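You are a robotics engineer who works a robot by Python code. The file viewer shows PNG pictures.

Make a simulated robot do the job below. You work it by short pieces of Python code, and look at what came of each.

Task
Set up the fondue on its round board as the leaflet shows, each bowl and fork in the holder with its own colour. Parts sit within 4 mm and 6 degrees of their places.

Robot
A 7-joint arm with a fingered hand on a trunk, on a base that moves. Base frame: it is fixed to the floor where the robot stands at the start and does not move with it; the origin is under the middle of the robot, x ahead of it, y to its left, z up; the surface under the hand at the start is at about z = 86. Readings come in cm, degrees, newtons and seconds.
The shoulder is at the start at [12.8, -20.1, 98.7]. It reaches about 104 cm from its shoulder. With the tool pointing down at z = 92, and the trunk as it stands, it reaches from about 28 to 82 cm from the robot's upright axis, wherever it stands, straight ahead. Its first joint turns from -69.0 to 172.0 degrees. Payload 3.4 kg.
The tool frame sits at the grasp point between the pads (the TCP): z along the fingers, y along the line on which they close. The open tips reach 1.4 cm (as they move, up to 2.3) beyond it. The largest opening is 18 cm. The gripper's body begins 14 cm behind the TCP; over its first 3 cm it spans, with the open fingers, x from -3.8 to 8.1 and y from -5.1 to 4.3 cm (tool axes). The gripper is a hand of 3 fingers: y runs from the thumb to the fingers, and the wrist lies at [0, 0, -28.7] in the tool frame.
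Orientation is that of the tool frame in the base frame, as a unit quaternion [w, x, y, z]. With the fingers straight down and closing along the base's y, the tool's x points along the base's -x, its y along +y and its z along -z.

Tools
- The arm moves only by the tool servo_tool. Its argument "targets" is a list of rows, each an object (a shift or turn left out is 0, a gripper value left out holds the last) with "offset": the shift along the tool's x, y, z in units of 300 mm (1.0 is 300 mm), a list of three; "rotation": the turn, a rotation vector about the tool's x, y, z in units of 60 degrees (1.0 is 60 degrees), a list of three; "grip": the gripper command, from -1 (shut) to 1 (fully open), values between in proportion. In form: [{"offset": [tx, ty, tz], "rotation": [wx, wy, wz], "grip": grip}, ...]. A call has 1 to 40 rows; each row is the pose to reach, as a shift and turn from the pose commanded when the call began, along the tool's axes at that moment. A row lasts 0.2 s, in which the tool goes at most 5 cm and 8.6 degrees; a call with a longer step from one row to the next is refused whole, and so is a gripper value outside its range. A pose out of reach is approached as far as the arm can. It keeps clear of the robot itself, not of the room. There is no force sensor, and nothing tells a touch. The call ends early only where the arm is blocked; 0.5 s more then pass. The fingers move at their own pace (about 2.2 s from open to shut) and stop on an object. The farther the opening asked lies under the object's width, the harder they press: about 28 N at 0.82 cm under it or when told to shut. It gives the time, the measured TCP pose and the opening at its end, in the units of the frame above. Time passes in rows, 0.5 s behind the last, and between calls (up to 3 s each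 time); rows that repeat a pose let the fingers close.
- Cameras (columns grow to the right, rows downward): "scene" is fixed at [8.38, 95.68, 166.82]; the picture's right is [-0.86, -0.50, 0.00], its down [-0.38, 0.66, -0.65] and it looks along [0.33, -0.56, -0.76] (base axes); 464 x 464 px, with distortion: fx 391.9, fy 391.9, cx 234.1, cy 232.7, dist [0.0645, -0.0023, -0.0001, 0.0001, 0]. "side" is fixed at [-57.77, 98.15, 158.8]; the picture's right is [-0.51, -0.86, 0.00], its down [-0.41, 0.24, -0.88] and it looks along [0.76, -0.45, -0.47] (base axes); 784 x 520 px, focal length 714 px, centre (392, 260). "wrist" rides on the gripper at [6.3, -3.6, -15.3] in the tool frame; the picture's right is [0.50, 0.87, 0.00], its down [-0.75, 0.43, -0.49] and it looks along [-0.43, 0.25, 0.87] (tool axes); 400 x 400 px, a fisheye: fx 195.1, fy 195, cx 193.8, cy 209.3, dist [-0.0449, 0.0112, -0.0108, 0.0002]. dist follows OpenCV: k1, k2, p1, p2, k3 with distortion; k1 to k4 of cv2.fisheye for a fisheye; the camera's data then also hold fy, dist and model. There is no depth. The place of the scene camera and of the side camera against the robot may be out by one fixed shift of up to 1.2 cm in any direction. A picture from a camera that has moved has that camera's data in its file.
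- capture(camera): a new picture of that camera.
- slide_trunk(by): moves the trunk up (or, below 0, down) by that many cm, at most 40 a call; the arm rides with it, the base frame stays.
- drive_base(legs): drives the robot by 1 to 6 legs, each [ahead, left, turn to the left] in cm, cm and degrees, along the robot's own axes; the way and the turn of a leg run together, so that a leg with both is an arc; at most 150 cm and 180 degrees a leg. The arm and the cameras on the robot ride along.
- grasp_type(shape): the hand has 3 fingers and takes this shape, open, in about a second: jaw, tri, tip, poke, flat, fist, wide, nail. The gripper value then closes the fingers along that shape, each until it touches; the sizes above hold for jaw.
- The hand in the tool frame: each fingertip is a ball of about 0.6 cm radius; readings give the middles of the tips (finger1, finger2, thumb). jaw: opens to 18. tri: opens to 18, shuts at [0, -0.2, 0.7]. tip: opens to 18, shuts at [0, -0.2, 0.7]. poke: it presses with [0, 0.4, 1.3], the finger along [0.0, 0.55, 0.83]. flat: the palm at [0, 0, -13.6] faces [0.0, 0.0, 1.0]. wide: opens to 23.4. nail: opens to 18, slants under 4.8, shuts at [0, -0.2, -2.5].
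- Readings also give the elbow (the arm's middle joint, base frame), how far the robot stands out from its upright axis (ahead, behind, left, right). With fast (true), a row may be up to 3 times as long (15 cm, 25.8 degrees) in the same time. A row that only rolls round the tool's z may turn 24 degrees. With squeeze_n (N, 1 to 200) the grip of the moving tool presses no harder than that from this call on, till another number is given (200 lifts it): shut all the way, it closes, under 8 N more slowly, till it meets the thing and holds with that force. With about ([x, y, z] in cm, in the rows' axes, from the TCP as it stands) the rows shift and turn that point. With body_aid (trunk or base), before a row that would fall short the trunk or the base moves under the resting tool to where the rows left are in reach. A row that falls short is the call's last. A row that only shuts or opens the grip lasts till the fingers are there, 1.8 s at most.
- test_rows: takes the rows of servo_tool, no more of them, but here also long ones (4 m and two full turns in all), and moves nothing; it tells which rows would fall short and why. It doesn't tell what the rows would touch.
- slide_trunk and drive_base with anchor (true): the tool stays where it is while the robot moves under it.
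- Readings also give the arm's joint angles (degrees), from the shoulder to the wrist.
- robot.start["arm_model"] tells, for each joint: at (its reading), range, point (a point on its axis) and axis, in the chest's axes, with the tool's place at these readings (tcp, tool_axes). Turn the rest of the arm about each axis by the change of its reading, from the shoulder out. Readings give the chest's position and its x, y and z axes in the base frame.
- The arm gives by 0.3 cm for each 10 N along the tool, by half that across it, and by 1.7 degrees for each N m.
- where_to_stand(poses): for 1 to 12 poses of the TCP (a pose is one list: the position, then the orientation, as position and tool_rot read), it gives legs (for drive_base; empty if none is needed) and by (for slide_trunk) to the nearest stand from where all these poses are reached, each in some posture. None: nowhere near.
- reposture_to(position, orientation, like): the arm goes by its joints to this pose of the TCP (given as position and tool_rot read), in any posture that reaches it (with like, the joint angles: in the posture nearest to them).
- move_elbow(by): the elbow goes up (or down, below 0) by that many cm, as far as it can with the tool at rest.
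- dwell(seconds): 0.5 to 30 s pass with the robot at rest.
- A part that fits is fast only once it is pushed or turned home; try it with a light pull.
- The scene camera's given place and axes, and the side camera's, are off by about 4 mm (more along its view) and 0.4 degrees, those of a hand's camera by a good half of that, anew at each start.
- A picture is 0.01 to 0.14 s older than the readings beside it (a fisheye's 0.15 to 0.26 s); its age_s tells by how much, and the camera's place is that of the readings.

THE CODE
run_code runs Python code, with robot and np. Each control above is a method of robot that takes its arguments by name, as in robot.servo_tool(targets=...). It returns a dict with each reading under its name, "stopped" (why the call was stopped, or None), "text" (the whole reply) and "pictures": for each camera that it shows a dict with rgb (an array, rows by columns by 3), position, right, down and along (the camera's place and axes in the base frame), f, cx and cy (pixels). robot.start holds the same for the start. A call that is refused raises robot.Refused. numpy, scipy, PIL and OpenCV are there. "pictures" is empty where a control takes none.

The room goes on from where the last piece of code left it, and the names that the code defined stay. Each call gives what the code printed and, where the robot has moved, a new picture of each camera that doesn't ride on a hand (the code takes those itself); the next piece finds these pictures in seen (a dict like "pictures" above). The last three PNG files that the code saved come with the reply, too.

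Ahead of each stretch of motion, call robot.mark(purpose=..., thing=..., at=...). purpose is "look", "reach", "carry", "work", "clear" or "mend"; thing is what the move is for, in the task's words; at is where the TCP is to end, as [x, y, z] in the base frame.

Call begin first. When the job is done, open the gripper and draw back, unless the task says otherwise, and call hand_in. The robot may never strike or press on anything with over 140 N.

Request:
begin()

```text
The code runs in /workdir/runs/start0.
time_s: 0.0
position: [20.94, 29.55, 113.06]
tool_rot: [0.0, 0.0, 1.0, 0.0]
opening: 17.97
shape: jaw
fingertips: [[8.25, 4.8, 0.69], [-8.26, 4.81, 0.67], [-0.01, -9.55, 0.71]]
joint angles: [168.4, -23.6, -68.1, 56.6, -42.1, 109.5, -170.6]
elbow: [30.33, -1.89, 127.99]
trunk travel left (down, up): [-10.0, 44.2]
robot x, y, heading: [0.17, 0.06, -0.2]
stands out: [42.1, 25.6, 35.3, 27.8]
chest position: [11.28, -0.02, 99.3]
chest axes: [[0.9299, 0.0, -0.3677], [0.0, 1.0, -0.0001], [0.3677, 0.0001, 0.9299]]
at 0 s; pictures: scene, side
```

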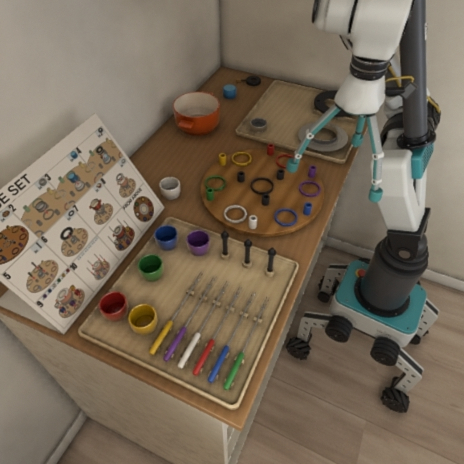

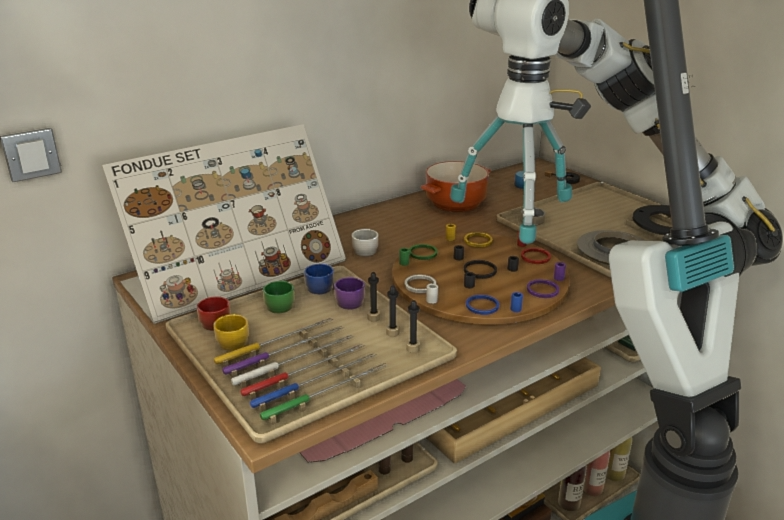

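```python
import cv2, os
from PIL import Image
print(robot.start.keys())
print({k:v for k,v in robot.start.items() if k not in('pictures','text')})
for k,v in robot.start['pictures'].items():
    print(k,{a:b for a,b in v.items() if a!='rgb'})
w=robot.capture(camera='wrist')
print(w.keys()); 
print({a:b for a,b in w['pictures']['wrist'].items() if a!='rgb'})
def save(name,img,s=1,box=None):
    if box: img=img[box[1]:box[3],box[0]:box[2]]
    im=Image.fromarray(np.ascontiguousarray(img))
    im=im.resize((int(im.width*s),int(im.height*s)),Image.LANCZOS)
    im.save(name)
P=robot.start['pictures']
save('a.png',P['side']['rgb'],5,(95,115,355,330))
save('b.png',P['scene']['rgb'],3)
save('c.png',w['pictures']['wrist']['rgb'],3)
```

```text
dict_keys(['stopped', 'text', 'time_s', 'position', 'tool_rot', 'opening', 'shape', 'fingertips', 'joint angles', 'elbow', 'trunk travel left (down, up)', 'robot x, y, heading', 'stands out', 'chest position', 'chest axes', 'pictures', 'arm_model'])
{'stopped': None, 'time_s': 0.0, 'position': [20.94, 29.55, 113.06], 'tool_rot': [0.0, 0.0, 1.0, 0.0], 'opening': 17.97, 'shape': 'jaw', 'fingertips': [[8.25, 4.8, 0.69], [-8.26, 4.81, 0.67], [-0.01, -9.55, 0.71]], 'joint angles': [168.4, -23.6, -68.1, 56.6, -42.1, 109.5, -170.6], 'elbow': [30.33, -1.89, 127.99], 'trunk travel left (down, up)': [-10.0, 44.2], 'robot x, y, heading': [0.17, 0.06, -0.2], 'stands out': [42.1, 25.6, 35.3, 27.8], 'chest position': [11.28, -0.02, 99.3], 'chest axes': [[0.9299, 0.0, -0.3677], [0.0, 1.0, -0.0001], [0.3677, 0.0001, 0.9299]], 'arm_model': {'at': [168.41, -23.57, -68.14, 56.57, -42.06, 109.46, -170.6], 'range': [[-66.0, 170.0], [-23.0, 147.0], [-147.0, 147.0], [2.0, 144.0], [-164.0, 164.0], [-115.0, 115.0], [-172.0, 172.0]], 'point': [[1.6, -12.62, -0.05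], [1.6, -20.11, -0.05], [3.68, -15.49, 10.33], [7.14, -1.99, 33.6], [5.37, 8.15, 39.39], [-7.14, 29.54, 43.07], [-5.1, 29.54, 37.96]], 'axis': [[0.0, -1.0, -0.0001], [0.9804, 0.0001, -0.197], [0.1805, 0.3999, 0.8986], [-0.8806, -0.3413, 0.3288], [-0.2662, 0.9302, 0.2526], [-0.9164, -0.163, -0.3655], [0.3705, 0.0001, -0.9289]], 'slides': [False, False, False, False, False, False, False], 'tcp': [3.5, 29.54, 16.39], 'tool_axes': [[-0.9289, 0.0003, -0.3705], [0.0003, 1.0, 0.0003], [0.3705, 0.0001, -0.9289]]}}
scene {'position': array([  8.38,  95.68, 166.82]), 'right': array([-0.865 , -0.5018,  0.    ]), 'down': array([-0.3805,  0.656 , -0.6518]), 'along': array([ 0.3271, -0.5638, -0.7584]), 'f': 391.9, 'cx': 234.1, 'cy': 232.7, 'fy': 391.9, 'dist': array([ 0.0645, -0.0023, -0.0001,  0.0001,  0.    ]), 'model': 'radial', 'age_s': 0.055}
wrist {'position': array([ 14.77,  26.02, 128.39]), 'right': array([-0.5012,  0.8653,  0.001 ]), 'down': array([0.7532, 0.4357, 0.4928]), 'along': array([ 0.426 ,  0.2478, -0.8701]), 'f': 195.1, 'cx': 193.8, 'cy': 209.3, 'fy': 195.0, 'dist': array([-0.0449,  0.0112, -0.0108,  0.0002]), 'model': 'fisheye', 'age_s': 0.227}
side {'position': array([-57.77,  98.15, 158.8 ]), 'right': array([-0.5071, -0.8619,  0.    ]), 'down': array([-0.406 ,  0.2389, -0.8821]), 'along': array([ 0.7603, -0.4473, -0.471 ]), 'f': 714.3, 'cx': 392.0, 'cy': 260.0, 'age_s': 0.044}
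dict_keys(['stopped', 'text', 'taken', 'pictures'])
{'position': array([ 14.77,  26.02, 128.39]), 'right': array([-0.5012,  0.8653,  0.001 ]), 'down': array([0.7532, 0.4357, 0.4928]), 'along': array([ 0.426 ,  0.2478, -0.8701]), 'f': 195.1, 'cx': 193.8, 'cy': 209.3, 'fy': 195.0, 'dist': array([-0.0449,  0.0112, -0.0108,  0.0002]), 'model': 'fisheye', 'age_s': 0.227}
at 0 s; pictures: a.png, b.png, c.png
```

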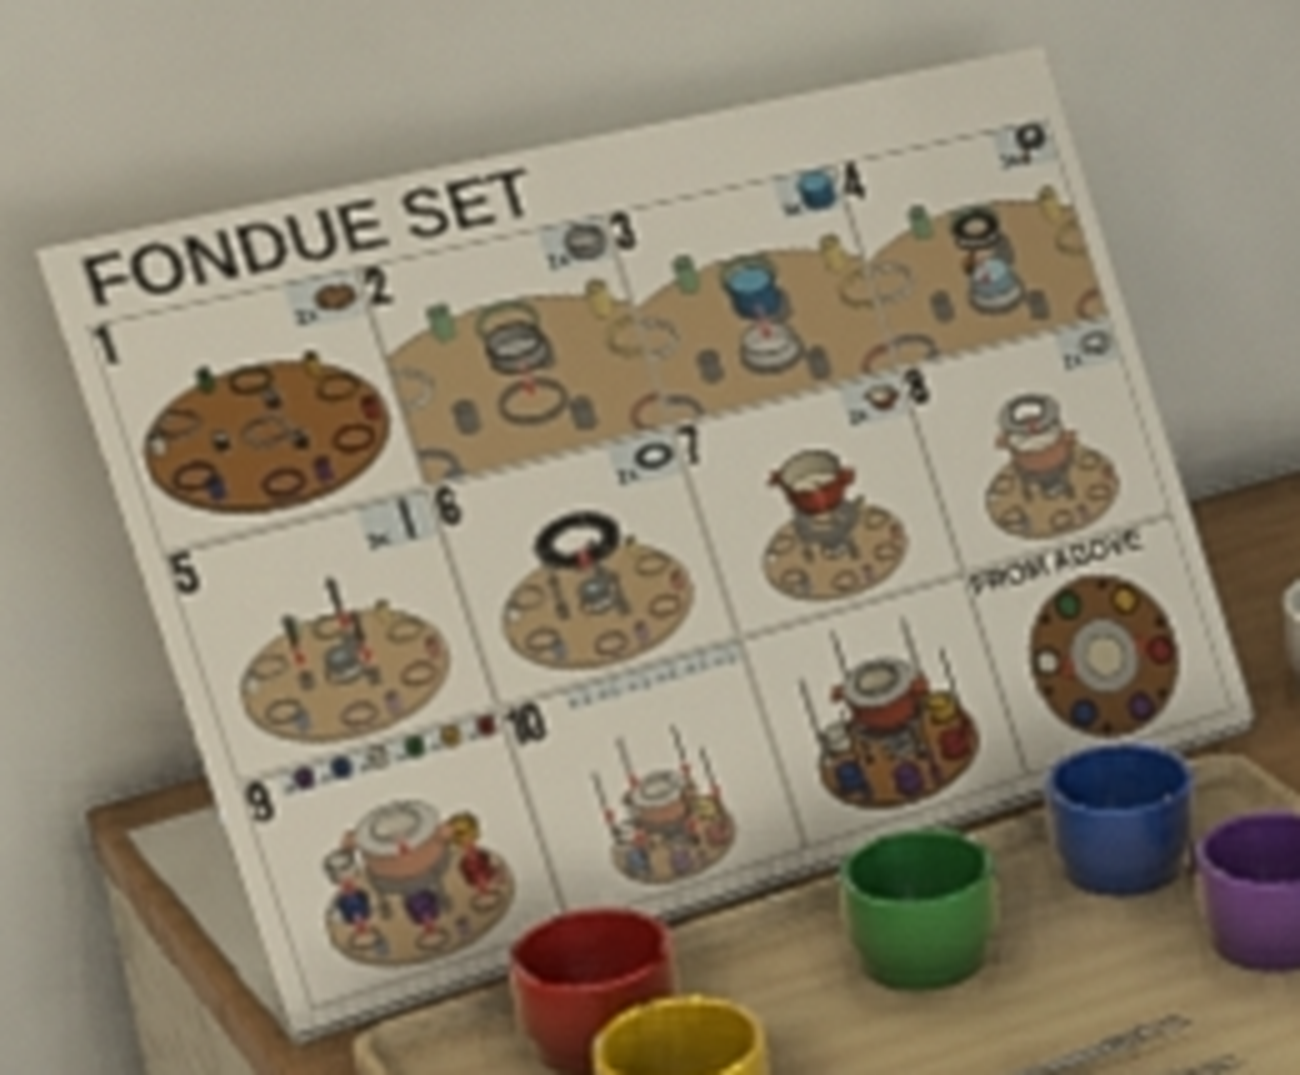

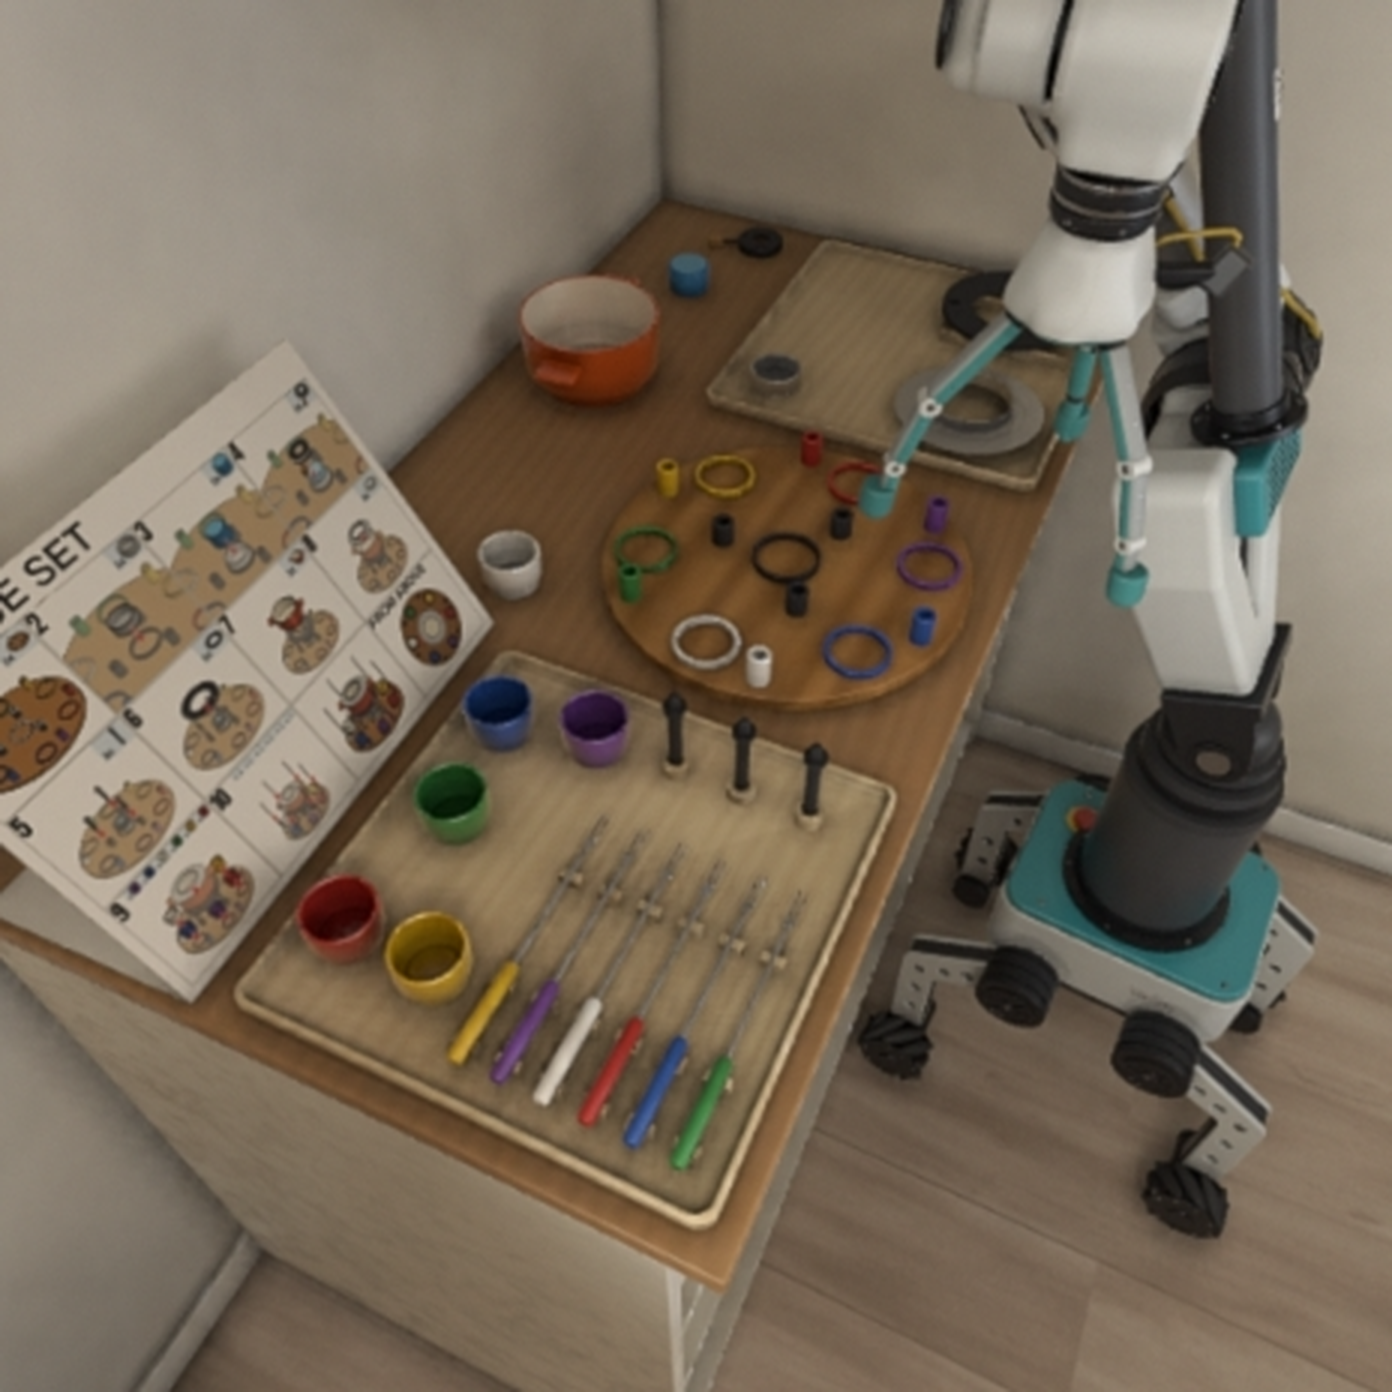

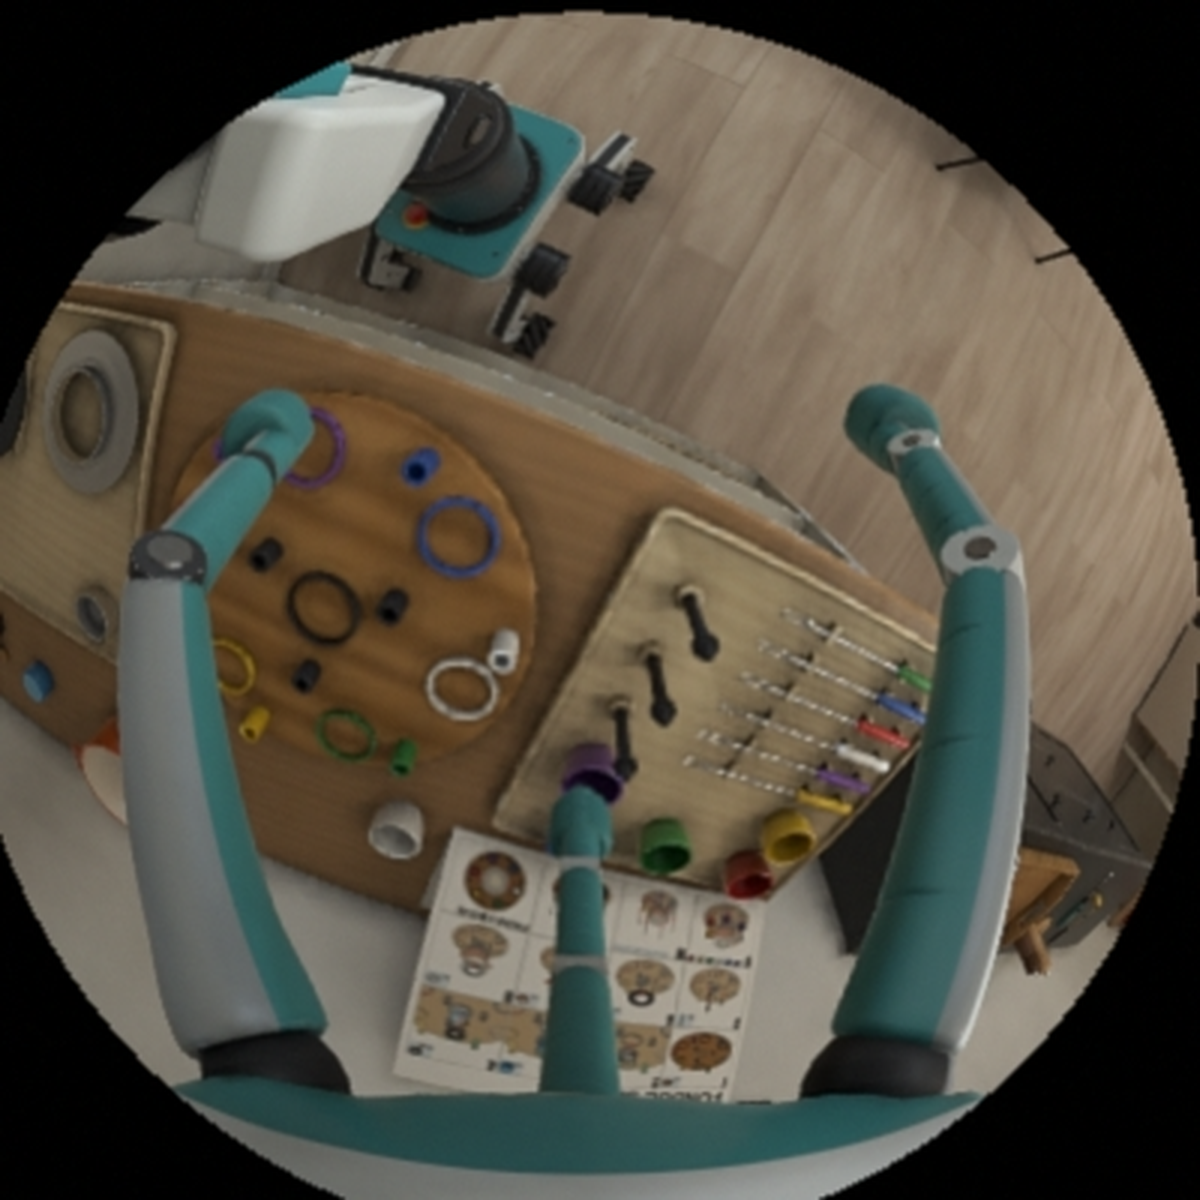

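```python
from scipy.spatial.transform import Rotation as Rot
from scipy.optimize import least_squares
def camR(c): return np.array([c['right'],c['down'],c['along']])
def proj(c,X):
    X=np.atleast_2d(np.array(X,float))
    q=(X-c['position'])@camR(c).T
    m=c.get('model'); fy=c.get('fy',c['f'])
    if m=='fisheye':
        r=np.hypot(q[:,0],q[:,1]); th=np.arctan2(r,q[:,2]); k=c['dist']
        td=th*(1+k[0]*th**2+k[1]*th**4+k[2]*th**6+k[3]*th**8)
        s=td/np.maximum(r,1e-9); x=q[:,0]*s; y=q[:,1]*s
    else:
        x=q[:,0]/q[:,2]; y=q[:,1]/q[:,2]
        if m=='radial':
            k1,k2,p1,p2,k3=c['dist']; r2=x*x+y*y; d=1+k1*r2+k2*r2**2+k3*r2**3
            x,y=x*d+2*p1*x*y+p2*(r2+2*x*x), y*d+p1*(r2+2*y*y)+2*p2*x*y
    return np.stack([c['f']*x+c['cx'],fy*y+c['cy']],1)
def ray(c,uv):
    uv=np.atleast_2d(np.array(uv,float)); m=c.get('model'); fy=c.get('fy',c['f'])
    x=(uv[:,0]-c['cx'])/c['f']; y=(uv[:,1]-c['cy'])/fy
    if m=='fisheye':
        td=np.hypot(x,y); th=td.copy(); k=c['dist']
        for i in range(30):
            th=th-(th*(1+k[0]*th**2+k[1]*th**4+k[2]*th**6+k[3]*th**8)-td)/(1+3*k[0]*th**2+5*k[1]*th**4+7*k[2]*th**6+9*k[3]*th**8)
        s=np.sin(th)/np.maximum(td,1e-9); d=np.stack([x*s,y*s,np.cos(th)],1)
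    else:
        if m=='radial':
            k1,k2,p1,p2,k3=c['dist']; x0,y0=x.copy(),y.copy()
            for i in range(20):
                r2=x*x+y*y; dd=1+k1*r2+k2*r2**2+k3*r2**3
                x,y=(x0-2*p1*x*y-p2*(r2+2*x*x))/dd,(y0-p1*(r2+2*y*y)-2*p2*x*y)/dd
        d=np.stack([x,y,np.ones_like(x)],1)
    d=d@camR(c); return d/np.linalg.norm(d,axis=1,keepdims=True)
def onz(c,uv,z):
    d=ray(c,uv); t=(z-c['position'][2])/d[:,2]; return c['position']+d*t[:,None]
def tri(obs):
    A=np.zeros((3,3)); b=np.zeros(3)
    for c,uv in obs:
        d=ray(c,uv)[0]; M=np.eye(3)-np.outer(d,d); A+=M; b+=M@c['position']
    X=np.linalg.solve(A,b)
    return X,[np.round(proj(c,X)[0]-uv,1) for c,uv in obs]
S0=P['scene']; D0=P['side']; W0=w['pictures']['wrist']
a=robot.capture(camera='side')['pictures']['side']; b=robot.capture(camera='side')['pictures']['side']
print(np.abs(a['rgb'].astype(float)-b['rgb']).mean(), np.abs(a['rgb'].astype(float)-D0['rgb']).mean())
def rect(img,quad,W,H):
    M=cv2.getPerspectiveTransform(np.float32(quad),np.float32([[0,0],[W,0],[W,H],[0,H]]))
    return cv2.warpPerspective(img,M,(W,H),flags=cv2.INTER_LANCZOS4)
q=np.array([[36,250],[1045,47],[1253,722],[298,1040]])/5+[95,115]-0.5
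save('a.png',rect(D0['rgb'],q,1600,1200))
save('b.png',D0['rgb'],4,(380,140,700,340))
save('c.png',D0['rgb'],4,(150,220,470,460))
```

```text
0.8039508110936683 0.803648286237572
at 0 s; pictures: a.png, b.png, c.png
```

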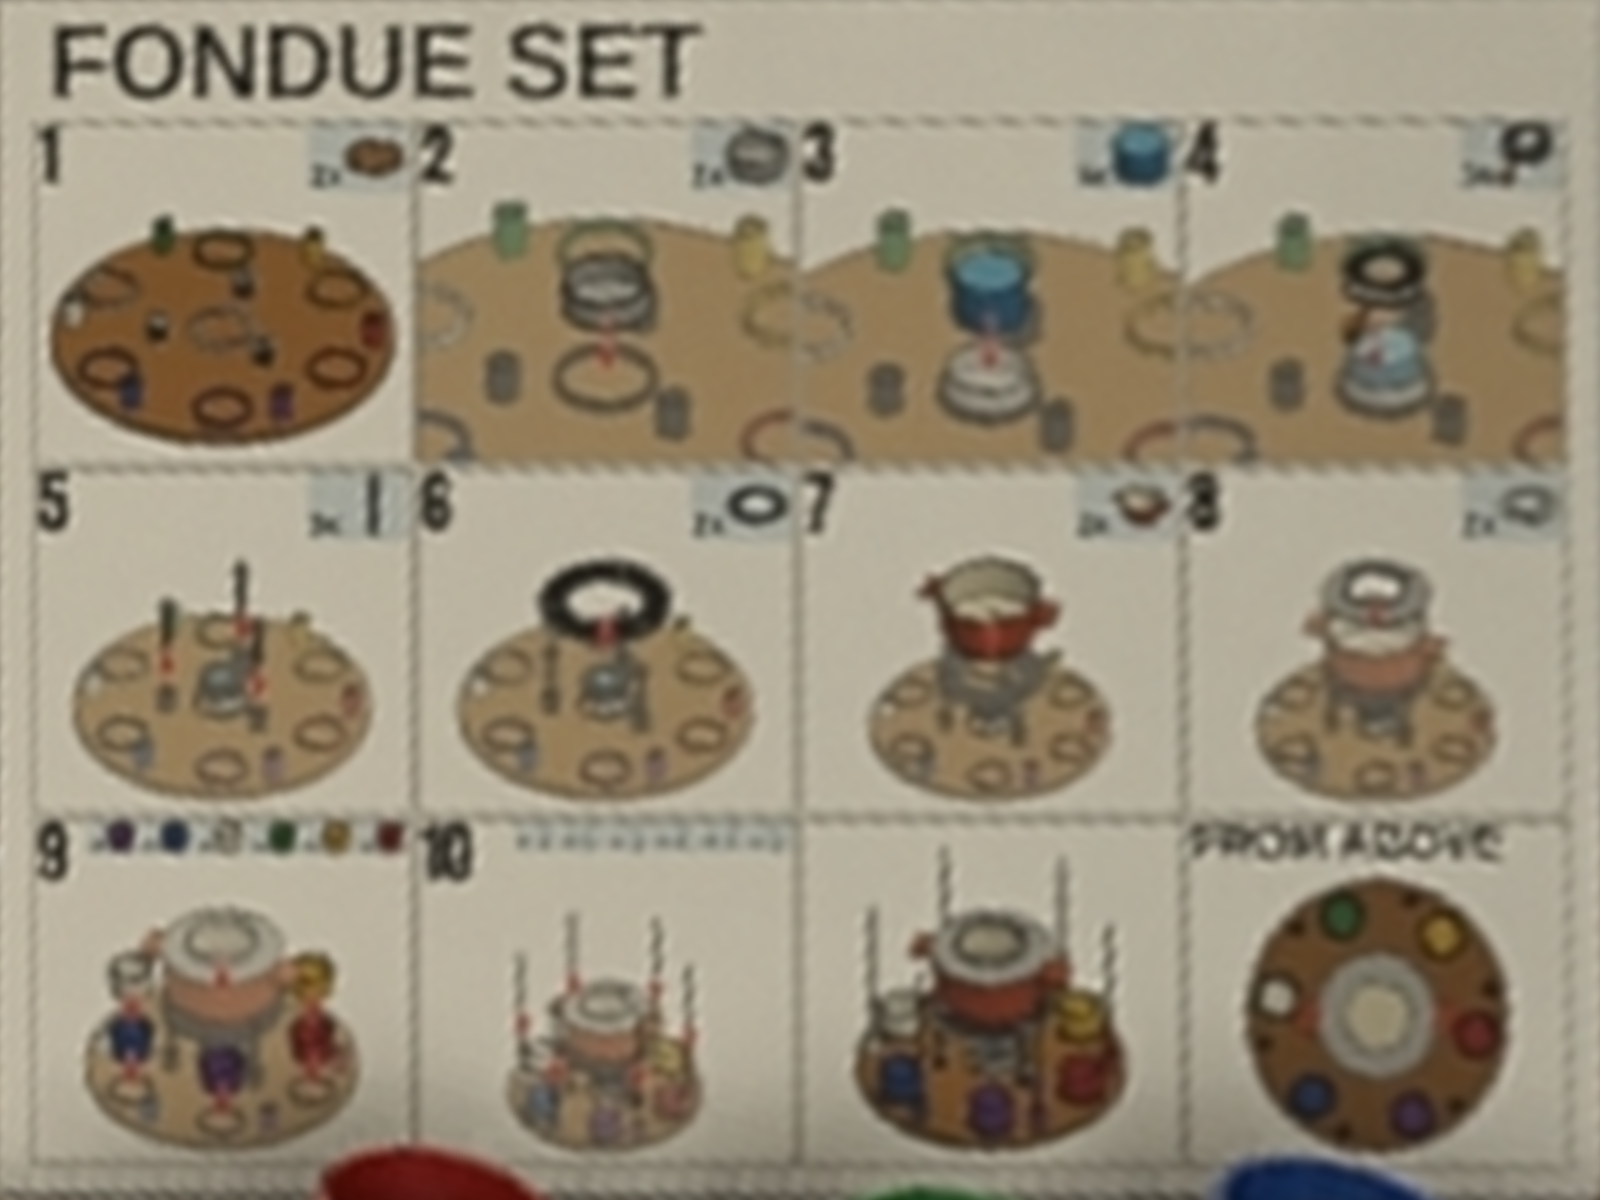

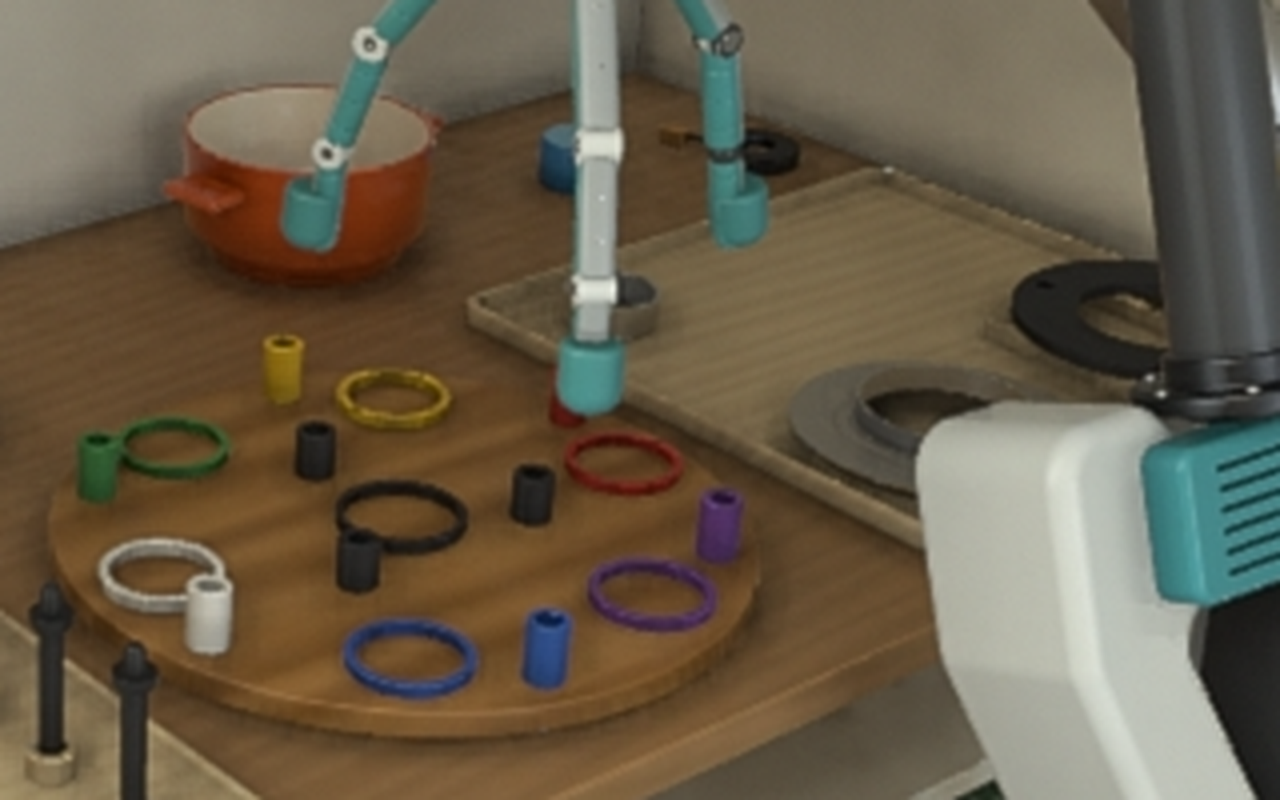

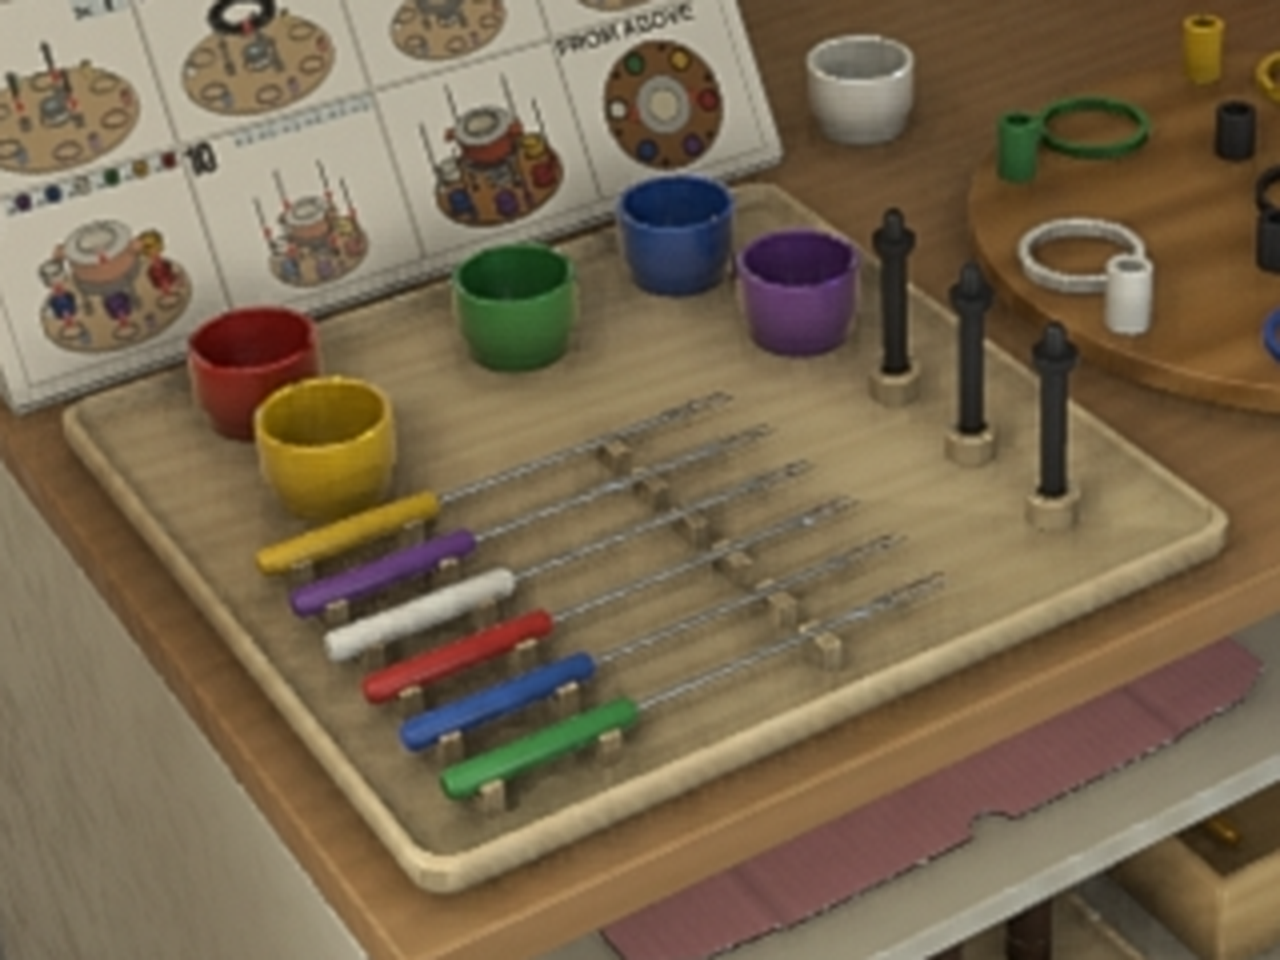

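```python
def px(p,s,box=(0,0)): return (np.array(p,float)+0.5)/s-0.5+np.array(box[:2])
sc=lambda *p:px(p,3); sb=lambda *p:px(p,4,(380,140)); sd=lambda *p:px(p,4,(150,220)); wr=lambda *p:px(p,3)
pts={'rblack':(sc(786,557),sb(402,515),wr(324,607)),'rblue':(sc(857,651),sb(411,656),wr(459,536)),'rwhite':(sc(706,642),sb(162,573),wr(462,688)),
'rgreen':(sc(645,549),sb(174,447),wr(346,734)),'ryellow':(sc(725,475),sb(394,398),None),'rpurple':(sc(930,566),sb(652,593),None),
'hwhite':(sc(759,653),sb(209,584),wr(501,660)),'hblue':(sc(924,614),sb(548,617),wr(415,472)),'hgreen':(sc(629,569),sb(97,439),wr(401,765)),
'hyellow':(sc(667,464),sb(283,342),wr(249,733)),'hpurple':(sc(938,502),sb(721,496),None),
's1':(sc(797,589),sb(358,537),wr(387,613)),'s2':(sc(722,521),sb(316,428),wr(301,683)),'s3':(sc(842,514),sb(533,471),wr(259,560)),
'leg1':(sc(674,692),sd(893,210),wr(627,778)),'leg2':(sc(744,718),sd(970,262),wr(665,724)),'leg3':(sc(817,744),sd(1054,324),wr(708,656)),
'bwhite':(sc(510,551),sd(860,60),wr(394,838)),'bgreen':(sc(451,790),sd(515,272),wr(665,858)),'bred':(sc(339,904),sd(254,341),wr(748,884)),'byellow':(sc(428,944),sd(324,410),wr(789,843)),
'bblue':(sc(498,699),sd(676,202),None),'bpurple':(sc(594,715),sd(797,259),None),
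'pot':(sc(590,313),sb(308,128),None),'can':(sc(689,264),sb(567,138),wr(32,683)),'lid':(sc(760,239),sb(765,145),None),'burner':(sc(776,368),sb(622,291),wr(90,616)),
'fg0':(sc(679,1163),sd(447,785),None),'fg1':(sc(726,1058),sd(636,709),None),'fy0':(sc(455,1058),sd(260,563),None),'fy1':(sc(513,965),sd(438,501),None),
}
for k,(a,b,c) in pts.items():
    X,e=tri([(S0,a),(D0,b)])
    s=f'{k:8s} {np.round(X,1)} {e}'
    if c is not None:
        X3,e=tri([(S0,a),(D0,b),(W0,c)]); s+=f'  3: {np.round(X3,1)} {e}'
    print(s)
def Rq(q): return Rot.from_quat([q[1],q[2],q[3],q[0]]).as_matrix()
def qR(R): q=Rot.from_matrix(R).as_quat(); return [float(q[3]),float(q[0]),float(q[1]),float(q[2])]
st=robot.start
T=np.array(st['position'])+np.array(st['fingertips'])@Rq(st['tool_rot']).T
print(T); print(proj(S0,T)*3+1, (proj(D0,T)-[380,140])*4+1.5, proj(W0,T)*3+1)
```

```text
rblack   [44.8 16.6 87.6] [array([-0.,  0.]), array([ 0. , -0.1])]  3: [44.  17.5 88.2] [array([1.2, 1.2]), array([-0.9,  0.1]), array([-1.4,  1.2])]
rblue    [33.2 24.7 87.7] [array([-0.,  0.]), array([ 0. , -0.1])]  3: [32.5 25.4 88.3] [array([1.3, 1.1]), array([-0.7, -0.2]), array([-1.3,  1.2])]
rwhite   [45.8 30.7 87.7] [array([-0.,  0.]), array([-0. , -0.1])]  3: [45.1 31.4 88.3] [array([1.1, 1.1]), array([-0.7,  0. ]), array([-1.1,  1.1])]
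rgreen   [57.7 22.4 87.3] [array([-0.,  0.]), array([ 0. , -0.1])]  3: [56.6 23.4 88. ] [array([1.1, 1.4]), array([-1.1, -0.1]), array([-1.3,  0.9])]
ryellow  [56.4  8.5 87.4] [array([-0.1,  0.3]), array([ 0.3, -0.4])]
rpurple  [31.9 10.9 87.7] [array([-0.1,  0.1]), array([ 0.1, -0.2])]
hwhite   [39.7 31.9 90.5] [array([-0.1,  0.2]), array([ 0.3, -0.3])]  3: [39.  32.6 91.1] [array([1.2, 1.4]), array([-0.3, -0.2]), array([-1.2,  1.4])]
hblue    [29.  20.2 90.6] [array([-0. ,  0.1]), array([ 0. , -0.1])]  3: [28.5 20.8 91.1] [array([1.1, 0.9]), array([-0.5, -0.2]), array([-1.1,  1.1])]
hgreen   [55.5 28.5 90.4] [array([-0.2,  0.4]), array([ 0.4, -0.4])]  3: [54.5 29.4 91. ] [array([1.3, 2. ]), array([-0.5,  0.1]), array([-1.6,  1.7])]
hyellow  [60.7 13.2 90.3] [array([-0.2,  0.4]), array([ 0.4, -0.5])]  3: [59.7 14.2 91. ] [array([0.6, 1.6]), array([-0.9, -0.6]), array([-1.2,  0.4])]
hpurple  [34.1  4.9 90.5] [array([-0.1,  0.1]), array([ 0.1, -0.2])]
s1       [40.8 22.4 89.9] [array([-0.1,  0.2]), array([ 0.2, -0.3])]  3: [40.2 23.  90.3] [array([0.9, 1.2]), array([-0.3, -0.1]), array([-1.2,  1.2])]
s2       [51.7 17.3 89.8] [array([-0.,  0.]), array([-0., -0.])]  3: [51.  18.  90.2] [array([0.9, 1. ]), array([-0.8,  0.1]), array([-1.1,  0.9])]
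s3       [41.8 10.6 89.9] [array([-0. ,  0.1]), array([ 0.1, -0.2])]  3: [41.2 11.3 90.3] [array([0.8, 1. ]), array([-0.5,  0.1]), array([-1.1,  1. ])]
leg1     [41.2 43.8 96.1] [array([-0.3,  0.4]), array([ 0.5, -0.5])]  3: [40.4 44.4 96.7] [array([1.5, 2. ]), array([-0.2, -0.4]), array([-1.5,  1.7])]
leg2     [35.  43.5 96.4] [array([-0.1,  0.2]), array([ 0.2, -0.3])]  3: [34.5 43.9 96.7] [array([1.3, 1.3]), array([-0.1, -0.1]), array([-1.2,  1.6])]
leg3     [29.  42.9 96.2] [array([-0.2,  0.4]), array([ 0.4, -0.5])]  3: [28.5 43.3 96.6] [array([1.3, 1.4]), array([ 0.3, -0.3]), array([-1.2,  1.9])]
bwhite   [67.3 31.5 89.6] [array([-0.2,  0.4]), array([ 0.4, -0.4])]  3: [66.3 32.2 90.2] [array([0.9, 1.7]), array([-0.5, -0.1]), array([-1.1,  1. ])]
bgreen   [54.  57.4 90.4] [array([-0.1,  0.1]), array([ 0.1, -0.1])]  3: [53.1 57.8 91. ] [array([1.5, 1.6]), array([-0.4,  0. ]), array([-1. ,  1.3])]
bred     [54.8 69.7 90.1] [array([-0.4,  0.5]), array([ 0.7, -0.4])]  3: [53.6 70.1 90.8] [array([1.8, 2.6]), array([ 0.1, -0.1]), array([-1.1,  1.6])]
byellow  [46.7 69.2 90.7] [array([-0.2,  0.3]), array([ 0.4, -0.3])]  3: [45.9 69.4 90.9] [array([2. , 2.2]), array([0.7, 1.2]), array([-1.1,  2.4])]
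bblue    [56.6 47.7 90.3] [array([-0.2,  0.3]), array([ 0.3, -0.3])]
bpurple  [48.5 45.1 90.3] [array([-0.2,  0.4]), array([ 0.4, -0.4])]
pot      [79.7 -1.7 93.8] [array([-0.1,  0.3]), array([ 0.3, -0.4])]
can      [ 79.5 -23.   89.2] [array([-0.3,  0.9]), array([ 0.7, -1.1])]  3: [ 79.8 -23.6  88.7] [array([-0.3,  1.2]), array([ 1.5, -0.1]), array([-0.3,  0.9])]
lid      [ 78.  -39.6  85.6] [array([ 0. , -0.1]), array([-0.1,  0.1])]
burner   [ 60.9 -11.8  87.4] [array([ 0.1, -0.2]), array([-0.2,  0.2])]  3: [ 60.1 -10.5  88.1] [array([0.4, 0.6]), array([-2.2, -0.1]), array([-1.1, -0.6])]
fg0      [23.6 72.7 88.2] [array([-0.4,  0.6]), array([ 0.7, -0.4])]
fg1      [24.5 64.8 87.8] [array([-0.,  0.]), array([ 0. , -0.1])]
fy0      [40.7 74.3 88.1] [array([-0.3,  0.3]), array([ 0.4, -0.3])]
fy1      [41.6 66.3 87.8] [array([ 0.2, -0.3]), array([-0.4,  0.1])]
[[ 12.69  34.35 112.37]
 [ 29.2   34.36 112.39]
 [ 20.95  20.   112.35]]
[[1118.23669298  601.18211176]
 [ 885.37004439  518.32284684]
 [1068.35776622  444.18496389]] [[578.71972297 402.01168923]
 [316.25337192 245.81907314]
 [721.3714095  245.03965106]] [[859.40459242 432.81543462]
 [581.58817758 798.21241041]
 [302.78436529 431.69593062]]
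at 0 s; pictures: none, as the robot has not moved
```

```python
def avg(cam,n=6):
    L=[robot.capture(camera=cam)['pictures'][cam] for i in range(n)]
    c=dict(L[-1]); c['rgb']=np.mean([l['rgb'] for l in L],0).round().astype(np.uint8); return c
S0=avg('scene'); D0=avg('side'); W0=avg('wrist')
print('corner',tri([(S0,sc(665,201)),(D0,sb(637,76))]))
print('floor wall',onz(S0,[sc(985,735),sc(1390,862)],0), onz(S0,[sc(130,1390),sc(252,1262)],0))
print('counter edge',onz(S0,[sc(723,1283),sc(1100,390),sc(0,925),sc(420,440),sc(665,201),sc(960,262)],85.5))
print('tray',onz(S0,[sc(708,395),sc(826,242),sc(1032,487),sc(237,992),sc(710,1222),sc(895,792),sc(507,652)],86.5))
print('leaflet',tri([(S0,sc(286,341)),(D0,px((1045,47),5,(95,115)))]),tri([(S0,sc(492,623)),(D0,px((1253,722),5,(95,115)))]),tri([(S0,sc(192,997)),(D0,px((298,1040),5,(95,115)))]))
def crop(c,ctr,r,s,marks=None,gam=1.0):
    x0=int(round(ctr[0]-r)); y0=int(round(ctr[1]-r))
    M=np.float32([[s,0,(-x0+0.5)*s-0.5],[0,s,(-y0+0.5)*s-0.5]])
    im=cv2.warpAffine(c['rgb'],M,(int(2*r*s),int(2*r*s)),flags=cv2.INTER_CUBIC)
    if gam!=1: im=(255*(im/255.)**gam).astype(np.uint8)
    if marks is not None:
        for m in np.atleast_2d(marks):
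            p=(m-[x0,y0]+0.5)*s-0.5
            cv2.circle(im,(int(round(p[0]*16)),int(round(p[1]*16))),16,(255,0,255),-1,cv2.LINE_AA,4)
    return im
ims=[crop(c,proj(c,t)[0],20,10,proj(c,t)) for c in (S0,D0,W0) for t in T]
Image.fromarray(np.vstack([np.hstack(ims[i*3:i*3+3]) for i in range(3)])).save('a.png')
save('b.png',(255*(S0['rgb']/255.)**0.7).astype(np.uint8),7,(165,60,375,170))
save('c.png',(255*(D0['rgb']/255.)**0.7).astype(np.uint8),8,(510,160,700,280))
```

```text
corner (array([ 95.24699972, -43.11439978,  84.75373884]), [array([-0.1,  0.3]), array([ 0.3, -0.4])])
floor wall [[ 31.75577696 -46.57174398   0.        ]
 [-34.72216286 -54.35734585   0.        ]] [[ 85.04582983 102.41409907   0.        ]
 [ 82.67209492  84.96136893   0.        ]]
counter edge [[ 17.94404542  76.72176039  85.5       ]
 [ 27.36014056 -28.80389058  85.5       ]
 [ 78.65402526  82.06569255  85.5       ]
 [ 89.9249528   18.11672373  85.5       ]
 [ 94.55529568 -42.10619837  85.5       ]
 [ 52.30093991 -47.42063242  85.5       ]]
tray [[ 65.72984719  -4.25260812  86.5       ]
 [ 69.17376242 -41.68545474  86.5       ]
 [ 27.79941096  -7.0405137   86.5       ]
 [ 58.39902106  77.65359676  86.5       ]
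 [ 20.30076323  74.27882324  86.5       ]
 [ 23.88847481  36.79189809  86.5       ]
 [ 61.73424445  40.13992105  86.5       ]]
leaflet (array([ 80.71594834,  38.78517473, 112.16811539]), [array([ 0.1, -0.1]), array([-0.1,  0.1])]) (array([65.72344695, 37.29568879, 85.7565817 ]), [array([-0.1,  0.1]), array([ 0.1, -0.1])]) (array([61.49608624, 79.44717102, 85.62647808]), [array([-0.3,  0.4]), array([ 0.5, -0.2])])
at 0 s; pictures: a.png, b.png, c.png
```

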